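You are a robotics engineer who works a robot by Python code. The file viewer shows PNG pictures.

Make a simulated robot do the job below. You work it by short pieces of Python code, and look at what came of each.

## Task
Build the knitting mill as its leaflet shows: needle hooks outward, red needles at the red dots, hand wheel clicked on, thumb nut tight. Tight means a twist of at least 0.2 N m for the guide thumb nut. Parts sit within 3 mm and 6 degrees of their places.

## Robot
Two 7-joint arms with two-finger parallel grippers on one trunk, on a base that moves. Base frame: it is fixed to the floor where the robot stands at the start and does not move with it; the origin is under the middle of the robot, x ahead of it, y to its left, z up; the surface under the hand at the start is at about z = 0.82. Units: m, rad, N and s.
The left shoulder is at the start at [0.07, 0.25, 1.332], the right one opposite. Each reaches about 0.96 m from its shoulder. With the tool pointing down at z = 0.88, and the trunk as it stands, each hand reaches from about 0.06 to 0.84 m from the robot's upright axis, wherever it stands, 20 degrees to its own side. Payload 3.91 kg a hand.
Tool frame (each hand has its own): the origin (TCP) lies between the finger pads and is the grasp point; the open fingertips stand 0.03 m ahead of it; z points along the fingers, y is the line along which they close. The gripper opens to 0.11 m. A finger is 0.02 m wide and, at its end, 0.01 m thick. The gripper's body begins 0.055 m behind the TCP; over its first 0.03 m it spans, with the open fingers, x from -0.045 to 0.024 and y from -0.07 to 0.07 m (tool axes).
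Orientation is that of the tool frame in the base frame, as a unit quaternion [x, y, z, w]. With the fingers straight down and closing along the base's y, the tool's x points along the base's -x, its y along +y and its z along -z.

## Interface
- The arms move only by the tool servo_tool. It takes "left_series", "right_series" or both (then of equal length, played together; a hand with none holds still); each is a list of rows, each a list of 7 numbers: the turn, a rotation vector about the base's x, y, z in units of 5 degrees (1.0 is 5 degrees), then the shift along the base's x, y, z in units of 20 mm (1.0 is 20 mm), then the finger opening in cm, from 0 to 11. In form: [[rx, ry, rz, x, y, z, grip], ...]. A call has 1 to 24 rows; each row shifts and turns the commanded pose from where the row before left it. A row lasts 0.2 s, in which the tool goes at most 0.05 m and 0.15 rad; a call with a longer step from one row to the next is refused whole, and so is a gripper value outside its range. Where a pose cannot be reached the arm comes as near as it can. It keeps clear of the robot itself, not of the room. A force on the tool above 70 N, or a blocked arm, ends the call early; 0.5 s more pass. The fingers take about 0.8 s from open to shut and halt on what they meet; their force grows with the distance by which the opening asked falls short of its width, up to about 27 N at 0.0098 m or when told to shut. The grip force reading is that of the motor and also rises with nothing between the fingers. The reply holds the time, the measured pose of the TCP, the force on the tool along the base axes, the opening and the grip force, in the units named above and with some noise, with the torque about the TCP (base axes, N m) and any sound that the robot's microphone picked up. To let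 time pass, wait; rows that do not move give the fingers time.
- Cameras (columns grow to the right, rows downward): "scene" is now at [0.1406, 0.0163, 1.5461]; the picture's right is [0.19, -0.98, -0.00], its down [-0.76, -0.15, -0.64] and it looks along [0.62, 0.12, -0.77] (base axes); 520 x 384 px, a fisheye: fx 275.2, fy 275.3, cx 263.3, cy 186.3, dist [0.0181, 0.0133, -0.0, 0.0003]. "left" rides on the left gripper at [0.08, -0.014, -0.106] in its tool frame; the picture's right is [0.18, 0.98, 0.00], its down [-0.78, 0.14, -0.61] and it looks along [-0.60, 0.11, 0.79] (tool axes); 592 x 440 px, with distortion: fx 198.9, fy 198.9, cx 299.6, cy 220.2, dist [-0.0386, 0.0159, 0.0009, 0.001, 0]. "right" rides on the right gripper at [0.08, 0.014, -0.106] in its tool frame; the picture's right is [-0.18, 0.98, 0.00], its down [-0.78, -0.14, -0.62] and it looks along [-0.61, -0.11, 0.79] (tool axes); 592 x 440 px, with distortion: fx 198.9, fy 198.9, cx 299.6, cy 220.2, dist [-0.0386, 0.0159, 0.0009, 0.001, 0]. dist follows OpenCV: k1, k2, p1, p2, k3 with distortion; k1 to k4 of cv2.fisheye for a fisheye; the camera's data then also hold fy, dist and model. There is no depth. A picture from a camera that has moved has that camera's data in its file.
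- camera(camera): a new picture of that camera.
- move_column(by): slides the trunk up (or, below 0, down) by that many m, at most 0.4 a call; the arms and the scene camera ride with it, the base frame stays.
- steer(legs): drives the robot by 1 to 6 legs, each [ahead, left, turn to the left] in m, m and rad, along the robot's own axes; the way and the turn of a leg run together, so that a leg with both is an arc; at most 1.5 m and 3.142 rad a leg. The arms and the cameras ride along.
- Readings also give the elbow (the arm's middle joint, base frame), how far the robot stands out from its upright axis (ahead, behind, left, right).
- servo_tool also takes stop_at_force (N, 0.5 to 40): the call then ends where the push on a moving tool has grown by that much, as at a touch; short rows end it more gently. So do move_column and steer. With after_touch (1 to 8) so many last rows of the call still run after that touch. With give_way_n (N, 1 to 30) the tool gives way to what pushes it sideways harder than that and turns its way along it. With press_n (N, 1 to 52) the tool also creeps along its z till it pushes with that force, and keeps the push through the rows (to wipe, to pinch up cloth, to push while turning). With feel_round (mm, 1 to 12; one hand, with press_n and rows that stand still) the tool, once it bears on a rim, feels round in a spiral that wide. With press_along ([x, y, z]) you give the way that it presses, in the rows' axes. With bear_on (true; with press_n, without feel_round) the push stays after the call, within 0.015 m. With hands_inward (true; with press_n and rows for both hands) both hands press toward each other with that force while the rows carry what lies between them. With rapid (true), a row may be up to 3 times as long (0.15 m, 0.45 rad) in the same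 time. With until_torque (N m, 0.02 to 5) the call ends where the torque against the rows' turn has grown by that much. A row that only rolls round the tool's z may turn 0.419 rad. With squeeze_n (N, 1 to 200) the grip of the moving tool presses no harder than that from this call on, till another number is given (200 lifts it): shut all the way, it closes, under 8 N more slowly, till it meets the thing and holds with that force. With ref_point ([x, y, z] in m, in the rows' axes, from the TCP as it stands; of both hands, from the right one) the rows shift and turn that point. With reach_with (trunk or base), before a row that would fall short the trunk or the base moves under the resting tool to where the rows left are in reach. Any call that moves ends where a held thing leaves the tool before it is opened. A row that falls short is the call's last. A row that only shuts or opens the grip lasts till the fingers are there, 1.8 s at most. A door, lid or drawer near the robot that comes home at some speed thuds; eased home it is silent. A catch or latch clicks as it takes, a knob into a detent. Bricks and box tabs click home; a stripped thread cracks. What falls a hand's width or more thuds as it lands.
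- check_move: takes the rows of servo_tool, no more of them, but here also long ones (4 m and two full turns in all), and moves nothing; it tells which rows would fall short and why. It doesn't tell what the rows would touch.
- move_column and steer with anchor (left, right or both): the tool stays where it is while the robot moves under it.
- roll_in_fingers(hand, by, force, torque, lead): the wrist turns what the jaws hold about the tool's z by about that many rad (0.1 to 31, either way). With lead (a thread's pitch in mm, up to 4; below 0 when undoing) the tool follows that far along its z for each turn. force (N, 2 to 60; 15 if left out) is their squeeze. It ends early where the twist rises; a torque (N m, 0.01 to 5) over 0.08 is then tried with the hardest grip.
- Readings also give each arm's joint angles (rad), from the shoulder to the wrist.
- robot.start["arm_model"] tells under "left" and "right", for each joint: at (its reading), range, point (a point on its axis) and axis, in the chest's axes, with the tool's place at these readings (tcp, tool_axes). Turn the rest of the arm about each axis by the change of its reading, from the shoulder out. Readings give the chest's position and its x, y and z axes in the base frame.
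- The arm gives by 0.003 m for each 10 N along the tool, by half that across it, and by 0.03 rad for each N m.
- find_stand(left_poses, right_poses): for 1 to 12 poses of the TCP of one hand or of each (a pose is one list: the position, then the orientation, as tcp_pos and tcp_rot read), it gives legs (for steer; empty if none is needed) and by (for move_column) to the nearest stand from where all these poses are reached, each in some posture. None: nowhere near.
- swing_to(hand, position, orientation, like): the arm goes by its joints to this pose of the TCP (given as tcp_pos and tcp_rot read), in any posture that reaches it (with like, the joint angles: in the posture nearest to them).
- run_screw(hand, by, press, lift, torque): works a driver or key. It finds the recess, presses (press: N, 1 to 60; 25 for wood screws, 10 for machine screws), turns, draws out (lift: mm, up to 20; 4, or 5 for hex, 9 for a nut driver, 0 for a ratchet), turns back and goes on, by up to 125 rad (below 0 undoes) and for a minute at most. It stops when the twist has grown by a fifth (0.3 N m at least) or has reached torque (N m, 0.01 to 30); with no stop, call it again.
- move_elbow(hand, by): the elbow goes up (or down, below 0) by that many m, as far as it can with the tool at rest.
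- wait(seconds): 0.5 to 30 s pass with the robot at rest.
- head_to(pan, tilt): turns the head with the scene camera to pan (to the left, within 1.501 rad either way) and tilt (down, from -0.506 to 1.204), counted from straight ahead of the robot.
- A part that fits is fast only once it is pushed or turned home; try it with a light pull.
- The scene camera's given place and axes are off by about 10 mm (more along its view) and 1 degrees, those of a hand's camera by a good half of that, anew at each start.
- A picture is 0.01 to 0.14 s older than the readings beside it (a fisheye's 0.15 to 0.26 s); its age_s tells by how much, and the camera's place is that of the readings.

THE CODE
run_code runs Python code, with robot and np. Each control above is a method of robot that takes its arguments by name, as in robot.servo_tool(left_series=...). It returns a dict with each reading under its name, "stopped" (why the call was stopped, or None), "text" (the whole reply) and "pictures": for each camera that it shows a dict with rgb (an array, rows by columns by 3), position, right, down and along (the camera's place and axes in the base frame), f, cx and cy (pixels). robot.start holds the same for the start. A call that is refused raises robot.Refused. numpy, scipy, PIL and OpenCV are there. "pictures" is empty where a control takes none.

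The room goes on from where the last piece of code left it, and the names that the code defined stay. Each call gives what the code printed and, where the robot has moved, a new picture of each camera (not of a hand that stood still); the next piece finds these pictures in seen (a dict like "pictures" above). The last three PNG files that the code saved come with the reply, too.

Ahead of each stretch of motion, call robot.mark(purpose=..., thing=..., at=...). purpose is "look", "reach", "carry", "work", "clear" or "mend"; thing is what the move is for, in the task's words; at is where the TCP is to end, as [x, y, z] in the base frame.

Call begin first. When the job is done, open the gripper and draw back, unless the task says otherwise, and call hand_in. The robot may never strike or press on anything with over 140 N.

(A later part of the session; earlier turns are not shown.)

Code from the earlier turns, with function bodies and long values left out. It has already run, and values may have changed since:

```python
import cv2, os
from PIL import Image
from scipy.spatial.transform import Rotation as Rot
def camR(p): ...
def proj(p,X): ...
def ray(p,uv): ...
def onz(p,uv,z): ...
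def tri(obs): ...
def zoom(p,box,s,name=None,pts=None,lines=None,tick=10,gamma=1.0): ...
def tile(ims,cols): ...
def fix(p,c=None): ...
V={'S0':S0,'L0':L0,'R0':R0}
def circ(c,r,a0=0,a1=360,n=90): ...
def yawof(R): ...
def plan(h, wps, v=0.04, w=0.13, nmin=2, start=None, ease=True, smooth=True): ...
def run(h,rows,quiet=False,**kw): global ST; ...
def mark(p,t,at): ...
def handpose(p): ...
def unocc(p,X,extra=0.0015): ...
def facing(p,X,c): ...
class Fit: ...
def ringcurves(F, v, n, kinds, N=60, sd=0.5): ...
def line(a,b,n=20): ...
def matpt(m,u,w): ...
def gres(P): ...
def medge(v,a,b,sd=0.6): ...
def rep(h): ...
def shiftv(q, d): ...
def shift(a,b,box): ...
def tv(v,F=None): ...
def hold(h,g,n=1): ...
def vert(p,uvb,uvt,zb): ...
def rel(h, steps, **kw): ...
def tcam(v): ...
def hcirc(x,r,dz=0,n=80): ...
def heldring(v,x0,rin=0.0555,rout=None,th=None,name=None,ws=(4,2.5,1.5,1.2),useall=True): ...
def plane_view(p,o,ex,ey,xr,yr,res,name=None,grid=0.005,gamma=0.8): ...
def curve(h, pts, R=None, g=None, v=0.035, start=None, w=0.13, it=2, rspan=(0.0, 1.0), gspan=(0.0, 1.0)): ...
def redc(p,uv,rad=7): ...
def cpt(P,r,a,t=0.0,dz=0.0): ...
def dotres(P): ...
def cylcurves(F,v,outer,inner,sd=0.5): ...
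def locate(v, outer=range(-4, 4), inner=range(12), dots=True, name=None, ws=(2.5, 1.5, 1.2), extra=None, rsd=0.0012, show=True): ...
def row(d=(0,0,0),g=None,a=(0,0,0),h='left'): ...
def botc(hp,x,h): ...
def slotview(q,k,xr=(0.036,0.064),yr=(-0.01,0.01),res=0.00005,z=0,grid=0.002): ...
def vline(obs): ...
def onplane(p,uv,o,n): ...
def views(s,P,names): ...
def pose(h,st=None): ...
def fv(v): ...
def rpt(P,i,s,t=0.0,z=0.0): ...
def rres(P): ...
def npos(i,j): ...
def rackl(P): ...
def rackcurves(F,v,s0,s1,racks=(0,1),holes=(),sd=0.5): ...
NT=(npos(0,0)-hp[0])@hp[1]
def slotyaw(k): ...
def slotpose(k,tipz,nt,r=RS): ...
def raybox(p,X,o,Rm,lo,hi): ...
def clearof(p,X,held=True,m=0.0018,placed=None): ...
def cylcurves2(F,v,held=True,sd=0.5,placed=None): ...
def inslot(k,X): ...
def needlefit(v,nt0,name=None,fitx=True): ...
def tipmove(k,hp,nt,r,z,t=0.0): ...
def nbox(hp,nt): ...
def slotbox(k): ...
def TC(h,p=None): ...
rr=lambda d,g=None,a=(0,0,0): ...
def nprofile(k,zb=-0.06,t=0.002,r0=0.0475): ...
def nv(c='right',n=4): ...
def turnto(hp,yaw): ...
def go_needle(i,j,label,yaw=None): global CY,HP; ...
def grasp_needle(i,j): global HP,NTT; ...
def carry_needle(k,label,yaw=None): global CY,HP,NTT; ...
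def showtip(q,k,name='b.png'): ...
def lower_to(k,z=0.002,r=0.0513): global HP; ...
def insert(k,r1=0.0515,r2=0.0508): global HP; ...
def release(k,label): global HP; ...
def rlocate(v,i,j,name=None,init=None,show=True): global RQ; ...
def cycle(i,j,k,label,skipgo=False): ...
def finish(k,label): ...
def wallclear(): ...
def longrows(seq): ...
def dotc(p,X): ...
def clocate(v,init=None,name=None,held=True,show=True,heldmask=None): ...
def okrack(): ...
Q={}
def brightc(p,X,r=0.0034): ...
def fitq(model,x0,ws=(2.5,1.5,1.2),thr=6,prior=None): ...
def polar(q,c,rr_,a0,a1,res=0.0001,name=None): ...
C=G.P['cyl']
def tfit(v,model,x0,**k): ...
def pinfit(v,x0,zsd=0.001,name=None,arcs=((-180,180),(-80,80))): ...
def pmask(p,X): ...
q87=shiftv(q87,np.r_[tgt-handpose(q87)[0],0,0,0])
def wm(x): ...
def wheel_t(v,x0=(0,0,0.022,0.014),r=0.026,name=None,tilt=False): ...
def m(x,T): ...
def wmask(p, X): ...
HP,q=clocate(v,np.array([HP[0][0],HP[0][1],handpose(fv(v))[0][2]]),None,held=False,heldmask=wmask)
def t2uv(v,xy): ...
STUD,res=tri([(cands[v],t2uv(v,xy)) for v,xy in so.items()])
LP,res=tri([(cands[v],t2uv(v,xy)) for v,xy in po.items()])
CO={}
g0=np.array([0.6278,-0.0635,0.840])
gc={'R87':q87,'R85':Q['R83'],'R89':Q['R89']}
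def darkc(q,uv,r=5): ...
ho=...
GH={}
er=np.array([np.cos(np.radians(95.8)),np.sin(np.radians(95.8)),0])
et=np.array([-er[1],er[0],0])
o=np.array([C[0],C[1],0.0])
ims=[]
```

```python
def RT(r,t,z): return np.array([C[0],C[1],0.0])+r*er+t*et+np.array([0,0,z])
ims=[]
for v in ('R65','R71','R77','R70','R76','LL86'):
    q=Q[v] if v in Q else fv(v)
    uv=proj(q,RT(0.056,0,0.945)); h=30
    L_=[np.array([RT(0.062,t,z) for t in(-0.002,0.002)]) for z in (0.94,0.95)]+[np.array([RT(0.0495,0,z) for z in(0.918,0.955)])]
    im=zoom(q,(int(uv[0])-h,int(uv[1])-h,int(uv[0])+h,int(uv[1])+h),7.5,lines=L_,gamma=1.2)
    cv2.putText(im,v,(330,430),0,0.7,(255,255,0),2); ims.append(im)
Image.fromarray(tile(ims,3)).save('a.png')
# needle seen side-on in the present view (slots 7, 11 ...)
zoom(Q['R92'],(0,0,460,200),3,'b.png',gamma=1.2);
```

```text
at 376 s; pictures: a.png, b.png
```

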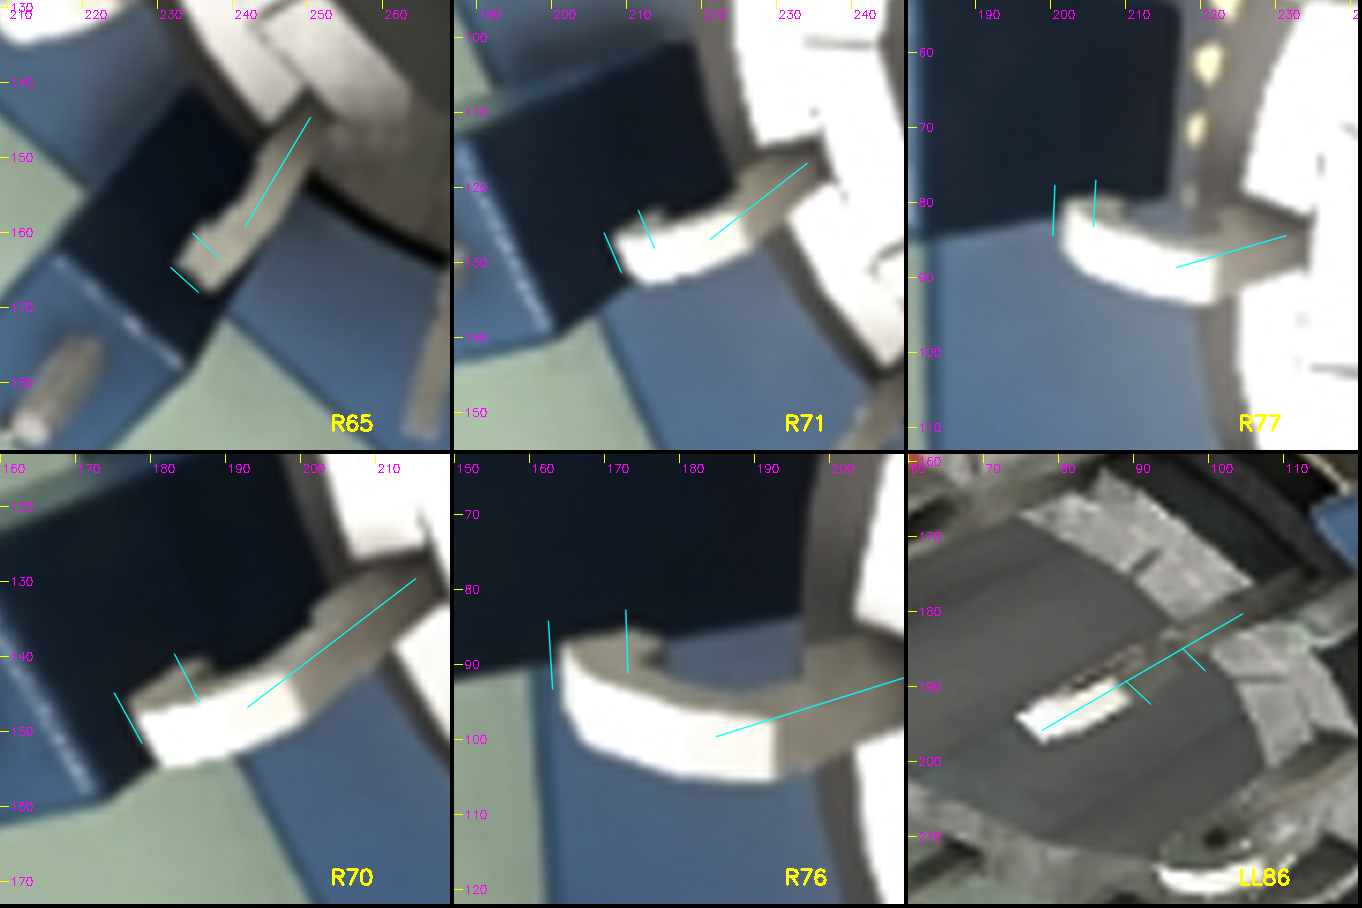

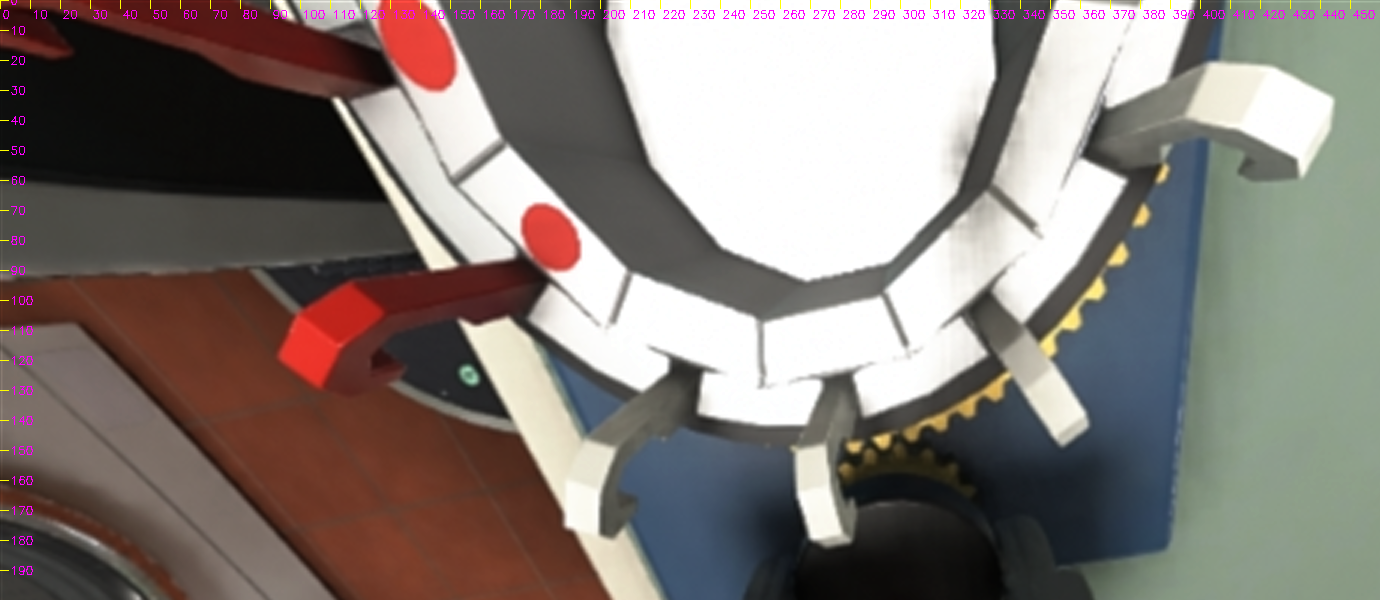

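```python
HP=(HP[0]+np.array([-0.0005,0,0.0018]),HP[1])   # the commanded pose is 1.8 mm higher after the pull
mark('clear','hand wheel',[0.402,0.078,0.96])
run('right',[rr((0,0,-0.0012),g=6.3)],quiet=True); HP=(HP[0]+np.array([0,0,-0.0012]),HP[1])
tgt=np.array([GH['mid'][0],GH['mid'][1],0.900])
rows=curve('right',[np.array([HP[0][0],HP[0][1],0.975]),np.array([0.53,0.0,0.965]),tgt],R=turnto(HP,-84.3),g=4.4,start=HP,gspan=(0.35,0.9),v=0.033)
mark('reach','yarn guide',[tgt[0],tgt[1],0.868])
run('right',rows); CY=-84.3
vh=nv('right',4); print(vh, handpose(fv(vh))[0])
zoom(V[vh],(240,120,360,240),8,'a.png',gamma=0.8)
s=nv('scene',3); zoom(V[s],(180,210,300,320),8,'b.png');
```

```text
right p [ 0.6255 -0.0648  0.8991] yaw -84.15 tilt [0.21 0.37] F [0.5, -0.2, -0.4] M [0.05, 0.01, 0.03] open 0.0442 gf 0.1 stop None t 379.3
   > right joints allow a turn about the tool's z of: [4.014, -1.92]
R93 [ 0.6255 -0.0648  0.8991]
at 379 s; pictures: scene, right, a.png, b.png
```

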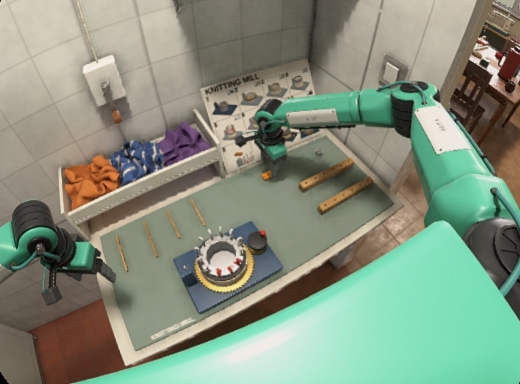

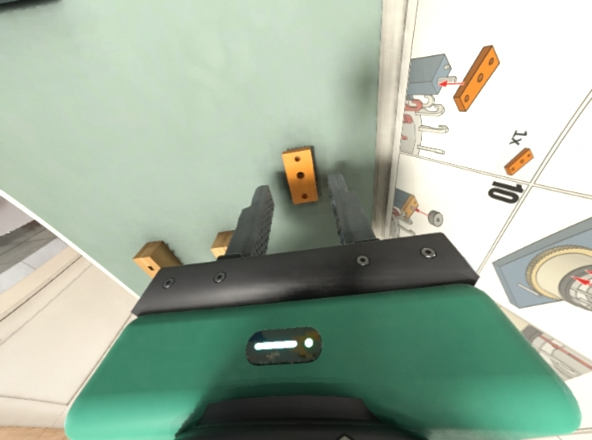

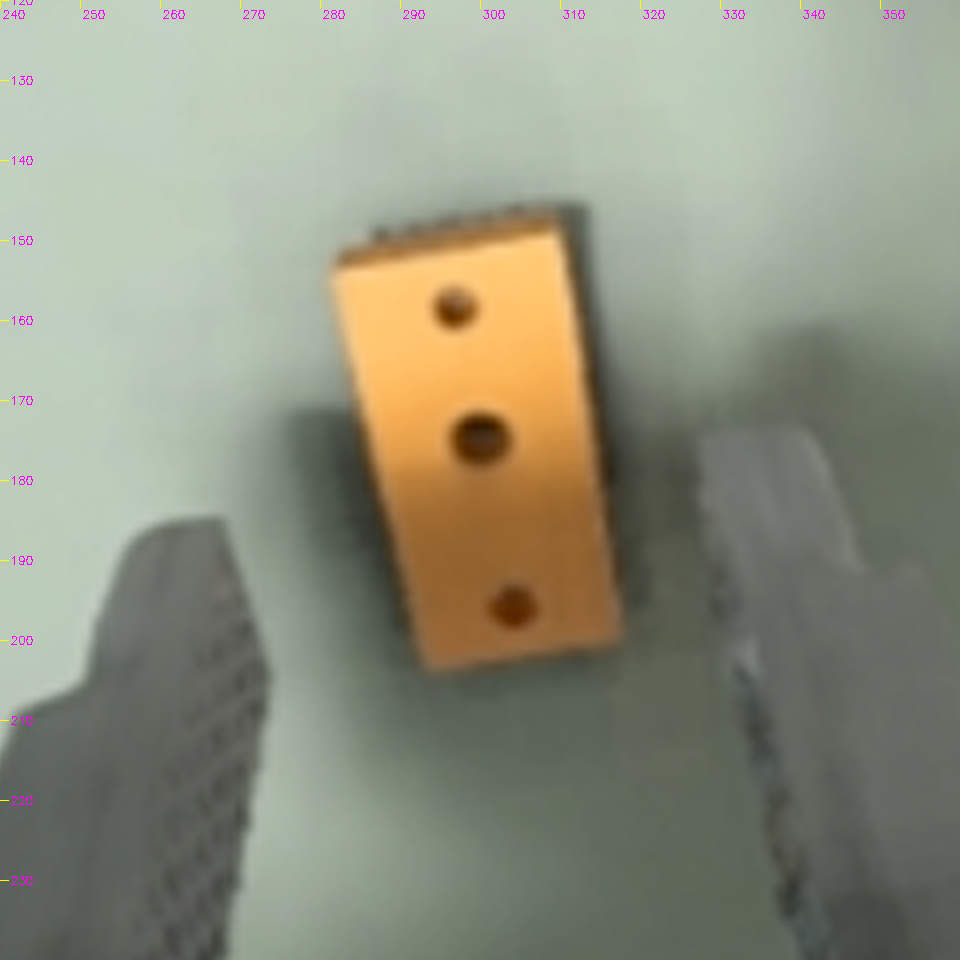

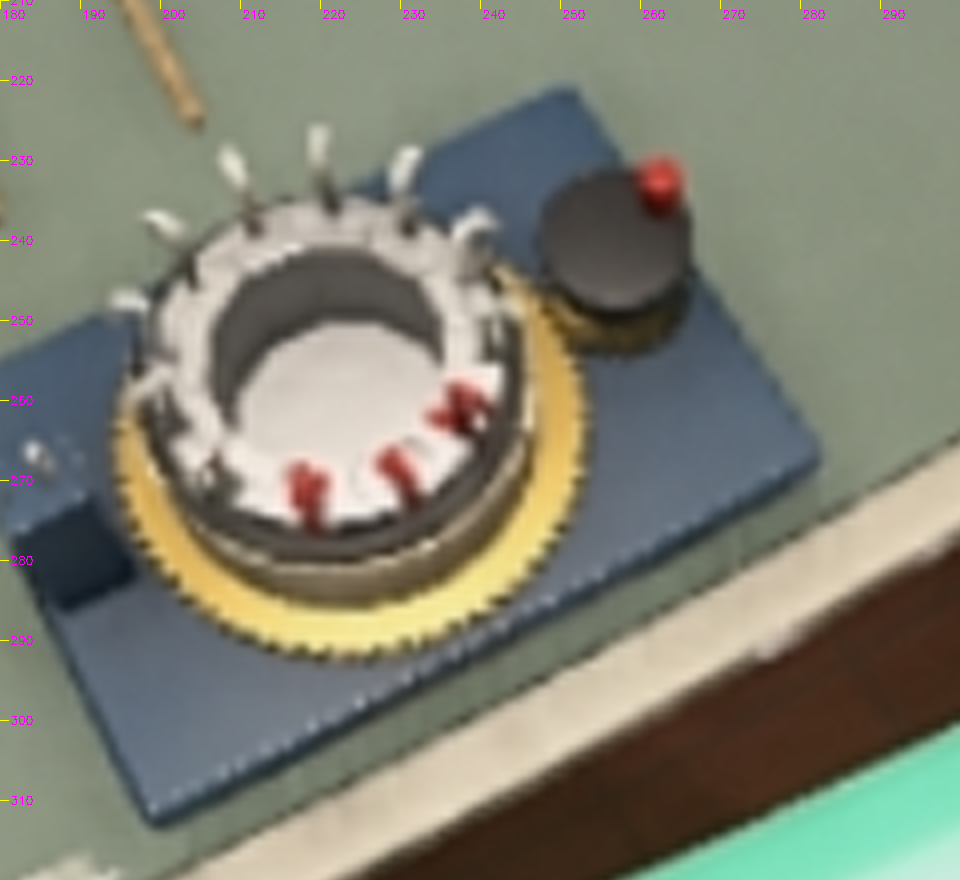

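```python
def gmodel(x,dims=(0.020,0.030,0.012),hide=False,holes=(0.0025,0.0034,0.0028)):
    c=np.array(x[:3]); Rm=Rot.from_rotvec([x[4] if len(x)>4 else 0,x[5] if len(x)>5 else 0,x[3]]).as_matrix(); f=lambda P:np.asarray(P)@Rm.T+c
    a,b,w=dims
    ln=lambda p,q,n=14:np.linspace(p,q,n)
    M=[(f(circ((0.015,0,0),holes[0],n=17)),),(f(circ((0,0,0),holes[1],n=21)),),(f(circ((-0.022,0,0),holes[2],n=17)),),
       (f(ln((a,-w+.002,0),(a,w-.002,0),10)),),(f(ln((-b,-w+.002,0),(-b,w-.002,0),10)),)]
    for s in(-1,1):
        P_=ln((a-.002,s*w,0),(-b+.002,s*w,0),20)
        M.append((f(P_),(abs(P_[:,0]+0.004)>0.012) if hide else np.ones(20,bool)))
    return M
T=tcam(vh)
print([onz(T,uv,0.057) for uv in((296.7,158.3),(300,174.7),(304,196))])
xg=tfit(vh,lambda x,T:gmodel(x[:4],holes=x[4:7]),[0,0,0.057,0,0.0025,0.0034,0.0028],ws=(2.5,1.5,1.2))
xg2=tfit(vh,lambda x,T:gmodel(x[:4],dims=x[7:10],holes=x[4:7]),list(xg)+[0.02,0.03,0.012],ws=(1.5,1.2))
zoom(T,(265,135,335,215),10,'a.png',lines=[k[0] for k in gmodel(xg[:4],holes=xg[4:7])],gamma=0.8)
im=zoom(V[vh],(395,30,515,170),7,None,tick=0); Image.fromarray(np.rot90(im)).save('b.png')
```

```text
[array([0.0154, 0.0005, 0.057 ]), array([0.0001, 0.0005, 0.057 ]), array([-0.0223,  0.0003,  0.057 ])]
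[0.0013 0.0008 0.0546 0.0036 0.0021 0.0032 0.0027] med 0.19 n 115
[0.0009 0.0008 0.0549 0.0033 0.0022 0.0032 0.0027 0.021  0.0288 0.0121] med 0.09 n 115
at 379 s; pictures: a.png, b.png
```

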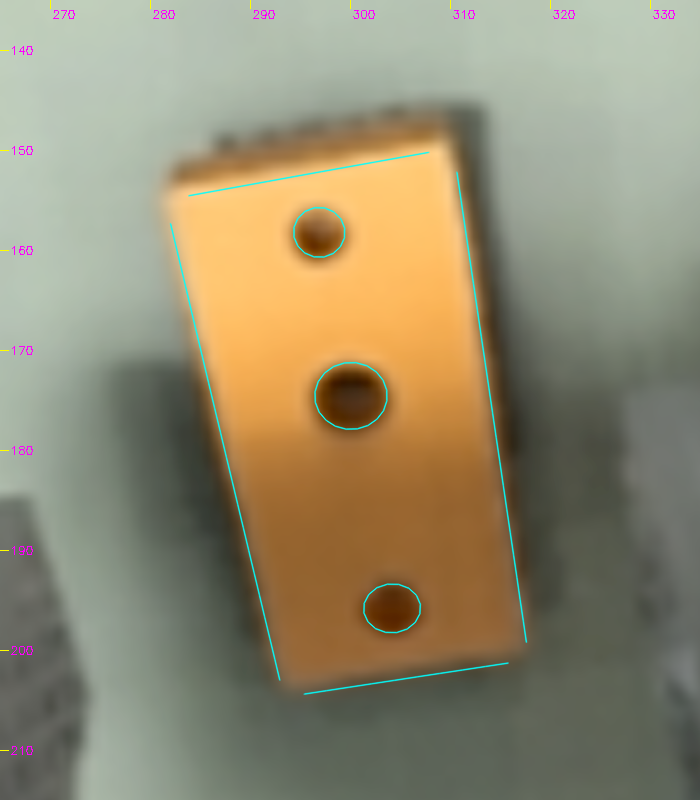

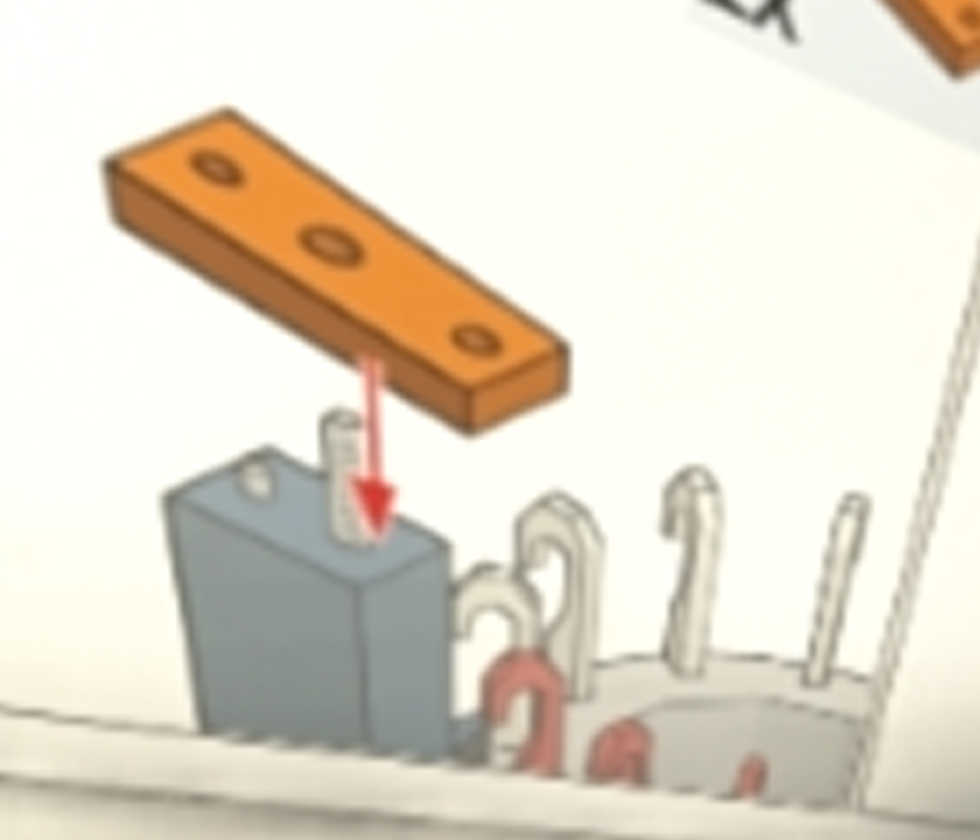

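```python
def rect(v,corners,size=(700,640)):
    # rectify a leaflet panel from four undistorted corner rays
    q=V[v]; qq=fix(q); R_=camR(qq); d=ray(qq,corners)@R_.T; n=d[:,:2]/d[:,2:]
    W,H=size; Hm=cv2.getPerspectiveTransform(np.float32([[0,0],[W,0],[W,H],[0,H]]),np.float32(n))
    g=np.stack(np.meshgrid(np.arange(W),np.arange(H)),-1).astype(np.float32).reshape(-1,1,2)
    nn=cv2.perspectiveTransform(g,Hm)[:,0]; X=qq['position']+np.c_[nn,np.ones(len(nn))]@R_
    uv=proj(qq,X).reshape(H,W,2).astype(np.float32); return cv2.remap(q['rgb'],uv[...,0],uv[...,1],cv2.INTER_CUBIC)
Image.fromarray(rect('R42',[(543.5,136.5),(500,214.5),(446,197),(466.5,129)],(800,640))).save('a.png')
Image.fromarray(cv2.resize(V['R66']['rgb'][:300,380:],None,fx=4,fy=4,interpolation=cv2.INTER_CUBIC)).save('b.png')
Image.fromarray(cv2.resize(V['R36']['rgb'][:300,380:],None,fx=4,fy=4,interpolation=cv2.INTER_CUBIC)).save('c.png')
```

```text
at 379 s; pictures: a.png, b.png, c.png
```

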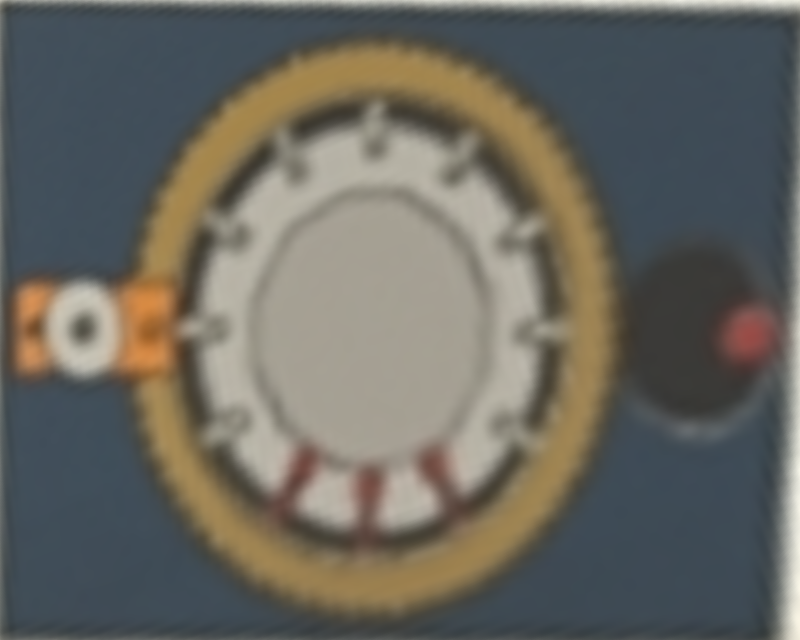

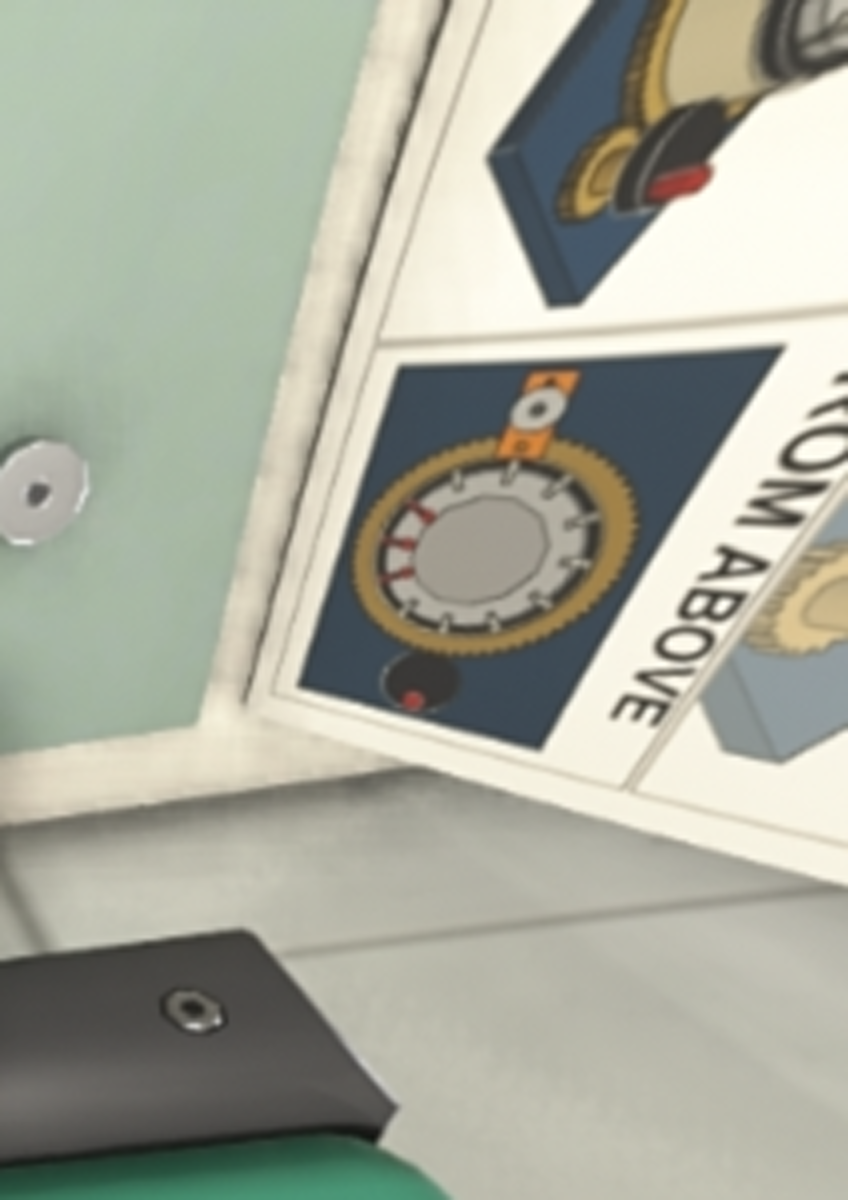

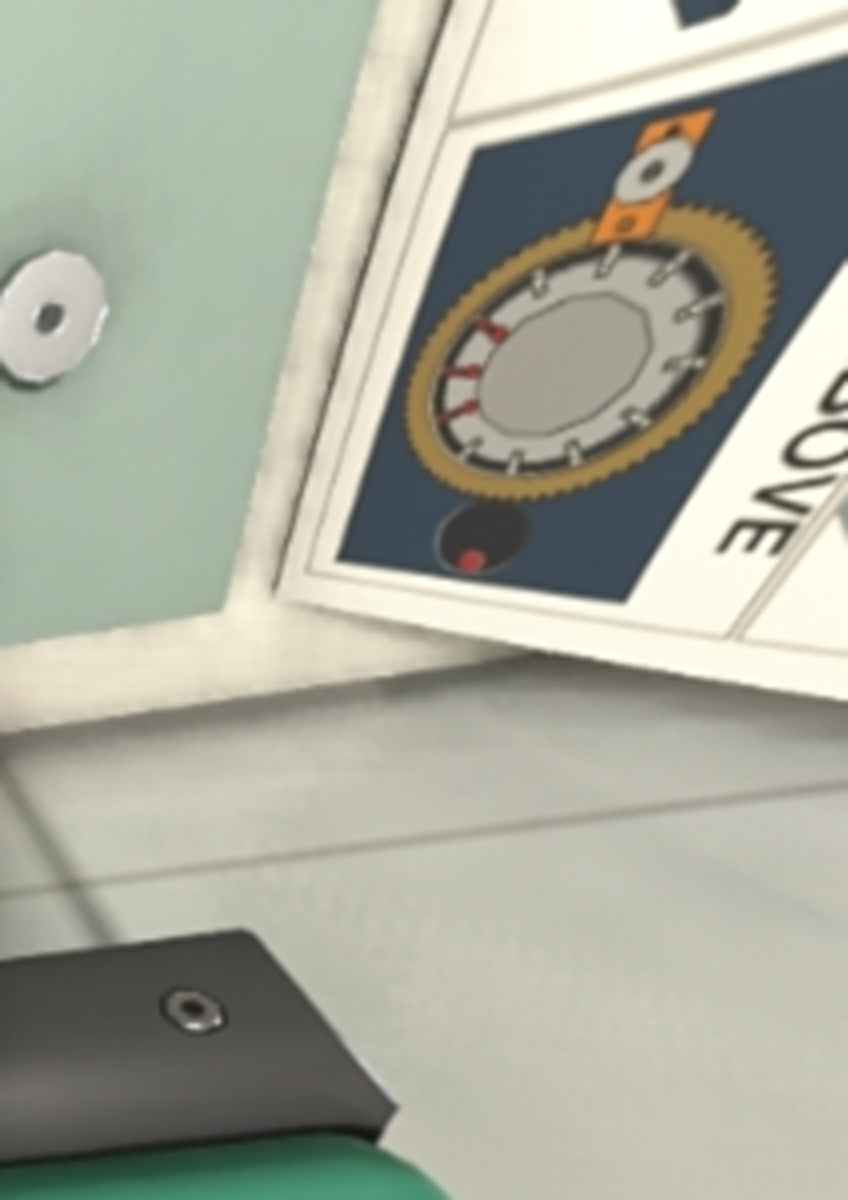

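```python
Rh=handpose(fv(vh))[1]; HP=(tgt.copy(),Rh)
d=Rh@np.array([0.0008,0.0011,0.0302]); print(d)
g_=HP[0]+d
rows=plan('right',[(g_,None,3.4)],v=0.010,start=HP)
run('right',rows)
run('right',[rr((0,0,0),g=0)])
HP=(g_,Rh)
vg=nv('right',4); print(vg)
GD=(0.021,0.029,0.012); GHO=(0.0022,0.0032,0.0027)
def guide_t(v,x0=(0,-0.0003,0.025,0),name=None,tilt=False):
    x=tfit(v,lambda x,T:gmodel(x,dims=GD,holes=GHO,hide=True),list(x0)+([0,0] if tilt else []),ws=(2.5,1.5,1.2))
    if name: zoom(tcam(v),(260,150,345,245),10,name,lines=[k[0] for k in gmodel(x,dims=GD,holes=GHO)],gamma=0.8)
    return x
GT=guide_t(vg,name='a.png'); guide_t(vg,GT,tilt=True)
```

```text
[ 0.0008  0.001  -0.0302]
right p [ 0.6265 -0.0652  0.8693] yaw -84.55 tilt [ 0.2  -0.06] F [-0.5, -0.9, -0.8] M [0.02, 0.01, -0.03] open 0.0345 gf 0.0 stop None t 380.6
   > right joints allow a turn about the tool's z of: [4.014, -1.92]
right p [ 0.6267 -0.0649  0.8694] yaw -84.55 tilt [ 0.19 -0.01] F [0.34, -0.1, 0.28] M [0.02, 0.03, 0.02] open 0.0236 gf 27.1 stop None t 381.2
   > right joints allow a turn about the tool's z of: [4.014, -1.92]
R95
[ 0.0001 -0.0001  0.0249 -0.0014] med 0.1 n 86
[ 0.0001 -0.0001  0.0248 -0.0016 -0.0024  0.0014] med 0.1 n 86
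at 381 s; pictures: scene, right, a.png
```

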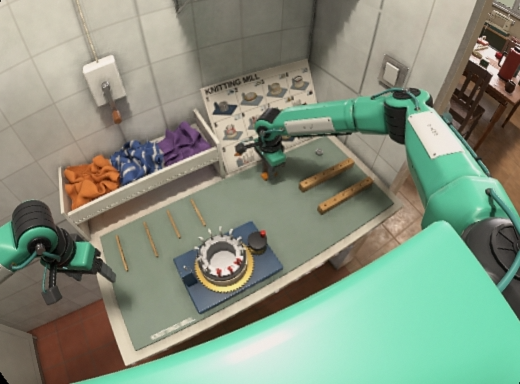

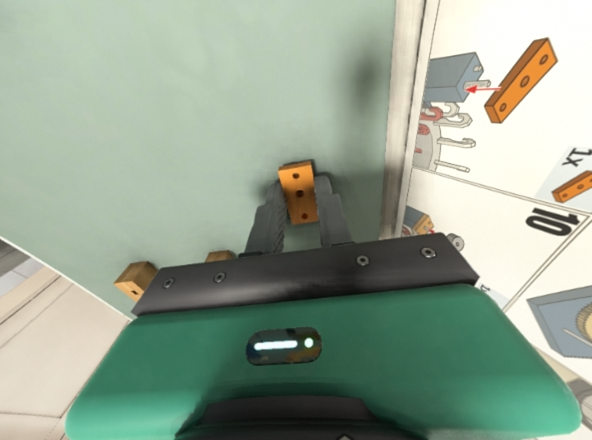

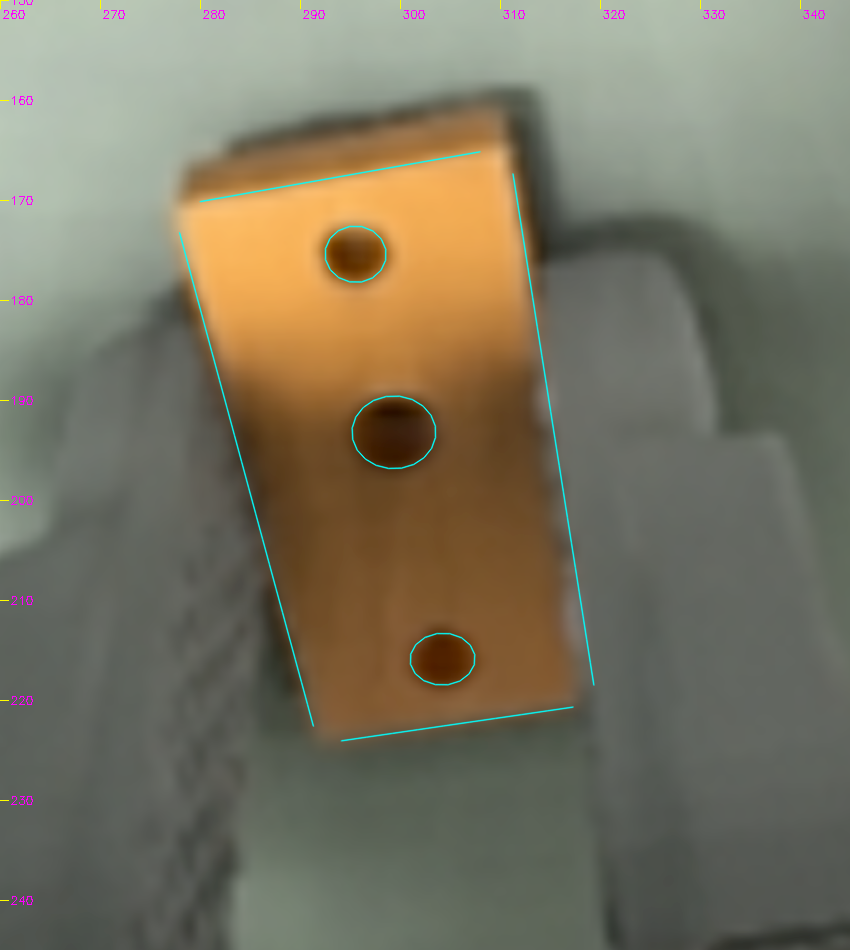

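```python
tgt=np.array([STUD[0],STUD[1],0.995])
rows=curve('right',[np.array([0.625,-0.060,0.93]),np.array([0.53,0.16,0.995]),np.array([0.47,0.275,1.0]),tgt],R=turnto(HP,-84.2),start=HP,v=0.037)
n=len(rows); print(n)
k=8; w_=np.sin(np.linspace(0,np.pi,k+2)[1:-1]); w_/=w_.sum()
lrows=[row(np.array([0.035,0.06,0.0])*a,h='left') for a in w_]+[row(h='left')]*(n-k)
print(robot.check_move(left_series=lrows,right_series=rows)['text'])
mark('carry','yarn guide',[tgt[0],tgt[1],0.960])
ST=robot.servo_tool(left_series=lrows,right_series=rows); rep('right'); rep('left'); CY=-84.2
v=nv('right',4); print(v)
q=fv(v); q=shiftv(q,np.r_[tgt-handpose(q)[0],0,0,0])
GT=guide_t(v,GT)
PO=np.array([CO[k] for k in 'ABCDA'])
zoom(q,(250,110,350,260),7,'a.png',lines=[PO,circ(LP,0.002),circ(STUD,0.003)],gamma=0.8);
```

```text
16
every row is in reach
right p [0.3799 0.2728 0.9951] yaw -84.55 tilt [ 0.2  -0.17] F [0.0, -0.3, 0.9] M [-0.01, -0.02, 0.01] open 0.0236 gf 27.0 stop None t 385.4
   > left joints allow a turn about the tool's z of: [0.524, -5.585]
   > right joints allow a turn about the tool's z of: [3.142, -3.142]
left p [0.4345 0.5296 1.0387] yaw -20.13 tilt [-0.1 -0.1] F [0.6, 0.3, -0.8] M [0.03, -0.02, -0.03] open 0.0799 gf 0.1 stop None t 385.4
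   > left joints allow a turn about the tool's z of: [0.524, -5.585]
   > right joints allow a turn about the tool's z of: [3.142, -3.142]
R96
[-0.0004 -0.0002  0.0259 -0.0035] med 0.19 n 83
at 385 s; pictures: scene, right, left, a.png
```

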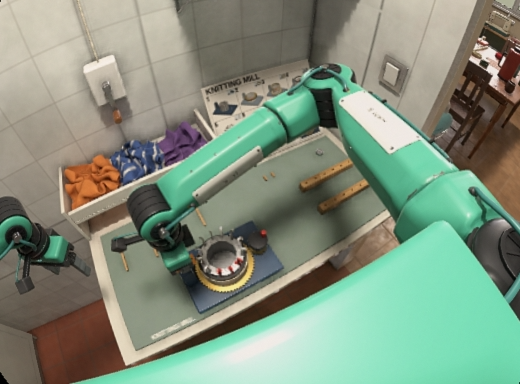

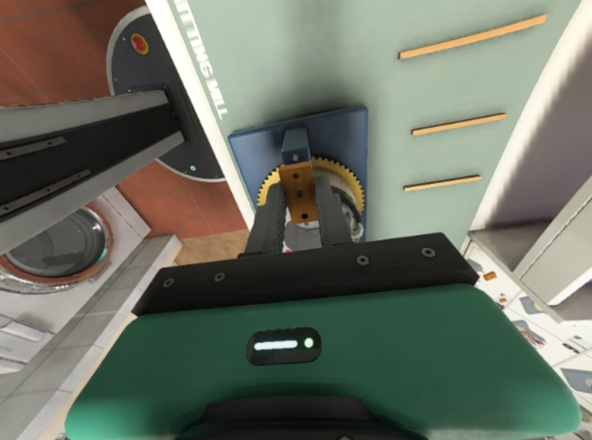

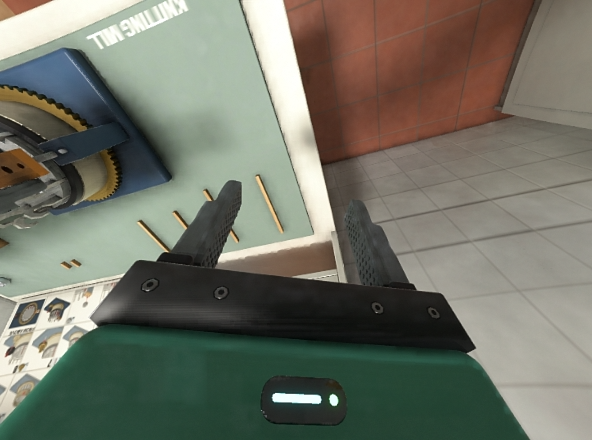

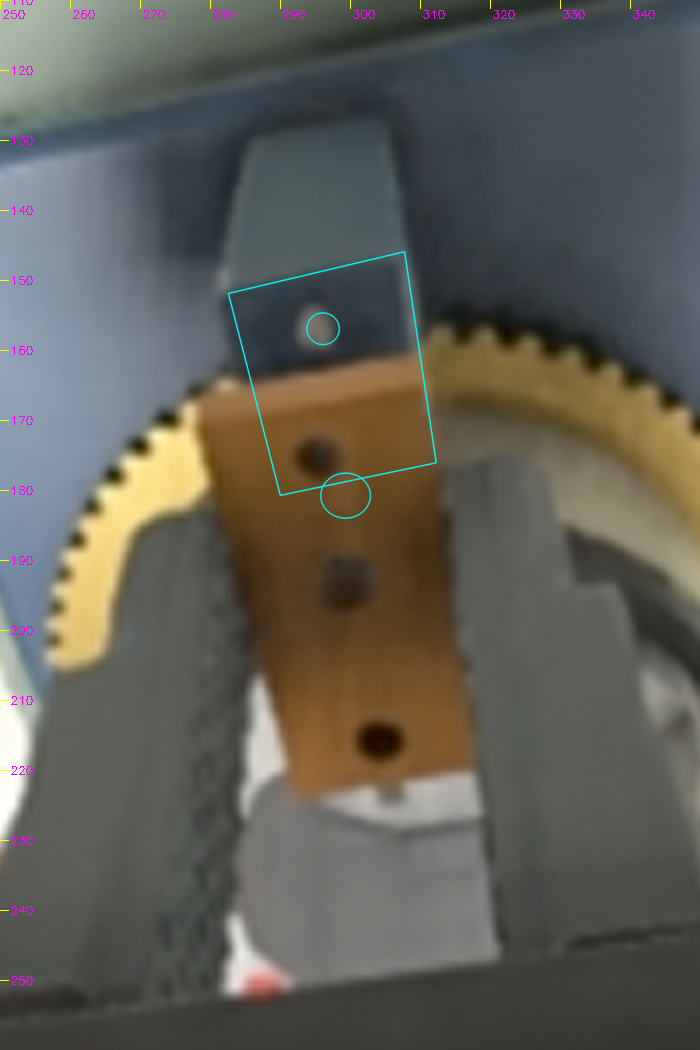

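```python
v=nv('right',10); q=fv(v); q=shiftv(q,np.r_[tgt-handpose(q)[0],0,0,0]); vq=v
ec=np.array([np.cos(np.radians(95.8)),np.sin(np.radians(95.8)),0]); S0_=np.array([STUD[0],STUD[1],0.9272])
for k in 'ABCD': print(k,(CO[k]-S0_)@er,(CO[k]-S0_)@et)
LP2=S0_+0.015*er+[0,0,0.006]
PO=np.array([S0_+a*er+b*et for a,b in((-0.009,0.012),(0.021,0.012),(0.021,-0.012),(-0.009,-0.012),(-0.009,0.012))])
im1=zoom(q,(272,120,322,180),14,None,gamma=0.6)
im2=zoom(q,(272,120,322,180),14,None,lines=[PO,circ(LP2,0.0008),circ(LP2-[0,0,0.002],0.002),circ(LP2-[0,0,0.006],0.002),PO[1:3]-[0,0,0.9272-0.8455]],gamma=0.6)
Image.fromarray(tile([im1,im2],2)).save('a.png')
vl=nv('left',8); ql=fv(vl)
zoom(ql,(0,120,100,210),10,'b.png',lines=[PO,circ(STUD,0.003)],gamma=0.7);
```

```text
A -0.008563012047771431 0.010704395788951352
B 0.01973079767445397 0.011203724279222836
C 0.02041096259330879 -0.01144802271146817
D -0.008246068351992531 -0.011057891321951568
at 385 s; pictures: a.png, b.png
```

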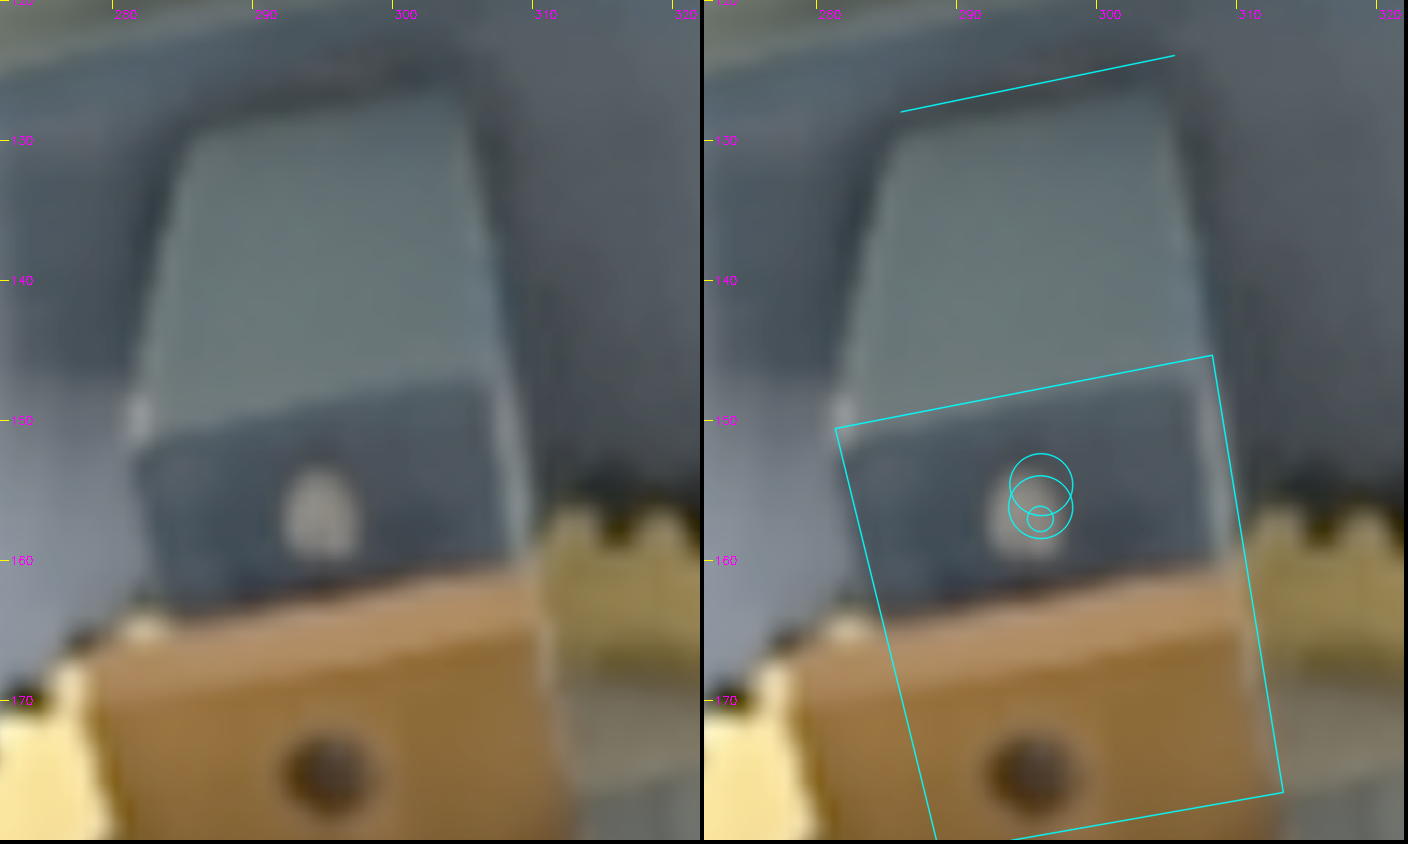

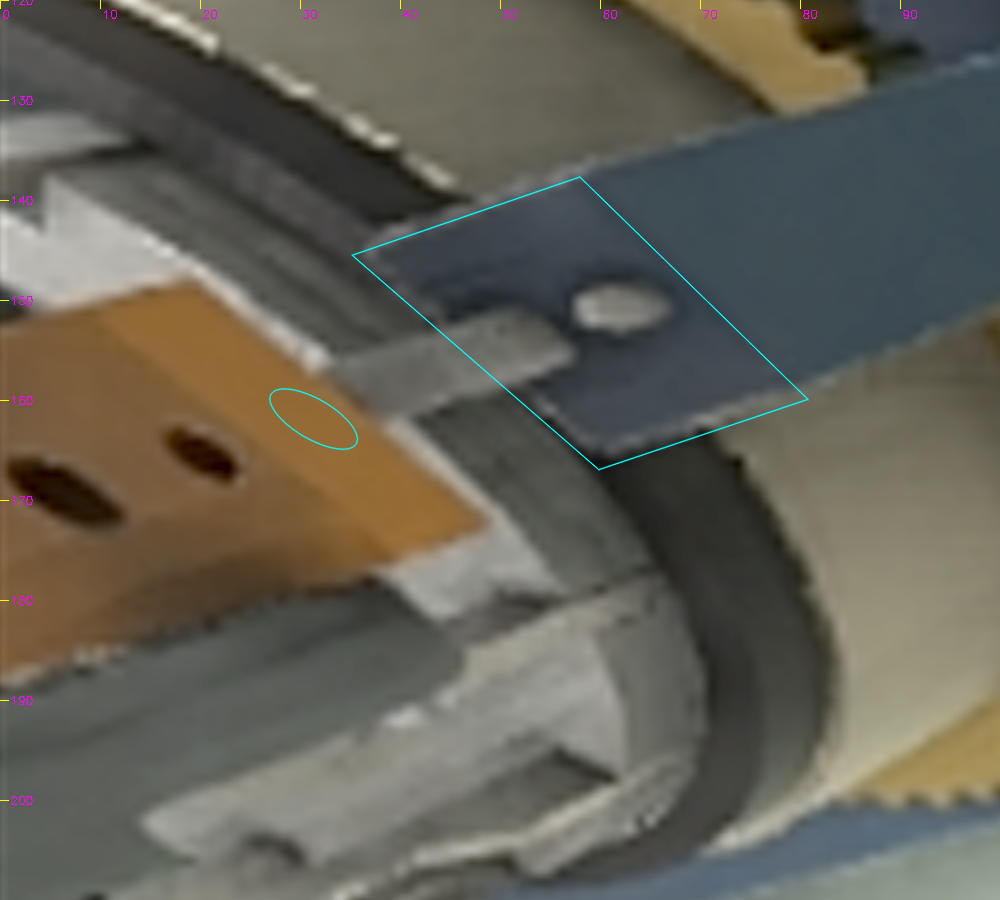

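```python
pw=onz(q,(294.9,156.7),0.930); sw=pw-0.015*er; print(pw,sw)
Rh=handpose(q)[1]
hb=tgt+Rh@np.array([0.0,-0.0001,0.033]); print('hole bottom',hb)
d=sw-hb; print(d)
dyaw=(95.8-180)-yawof(Rh)+0.1; print(dyaw)
rows=[rr((d[0],d[1],-0.004),a=(0,0,dyaw)),rr((0,0,-0.004))]+[rr((0,0,-0.002))]*4+[rr((0,0,-0.003))]*8
mark('carry','yarn guide',[sw[0],sw[1],0.960])
z_=ST['right_tcp_pos'][2]
run('right',rows,stop_at_force=4)
print('sank',z_-ST['right_tcp_pos'][2])
v=nv('right',4); zoom(V[v],(250,130,350,260),7,'a.png',gamma=0.7)
vl=nv('left',4); zoom(fv(vl),(0,120,100,210),10,'b.png',gamma=0.7);
```

```text
[0.3788 0.2873 0.93  ] [0.3804 0.2724 0.93  ]
hole bottom [0.3814 0.2733 0.962 ]
[-0.0011 -0.0009 -0.032 ]
0.4493143454475387
right p [0.3792 0.2732 0.9618] yaw -83.94 tilt [-0.04 -0.48] F [0.7, 2.0, -0.4] M [0.08, 0.0, -0.01] open 0.0236 gf 27.3 stop stopped in row 14 (right hand): the force on the tool changed by as much as was asked; the commanded pose now lies on the row's line, as far along as the tool got t 388.6
   > right joints allow a turn about the tool's z of: [3.316, -3.142]
   > stopped in row 14 (right hand): the force on the tool changed by as much as was asked; the commanded pose now lies on the row's line, as far along as the tool got
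sank 0.033399999999999985
at 389 s; pictures: scene, right, a.png, b.png
```

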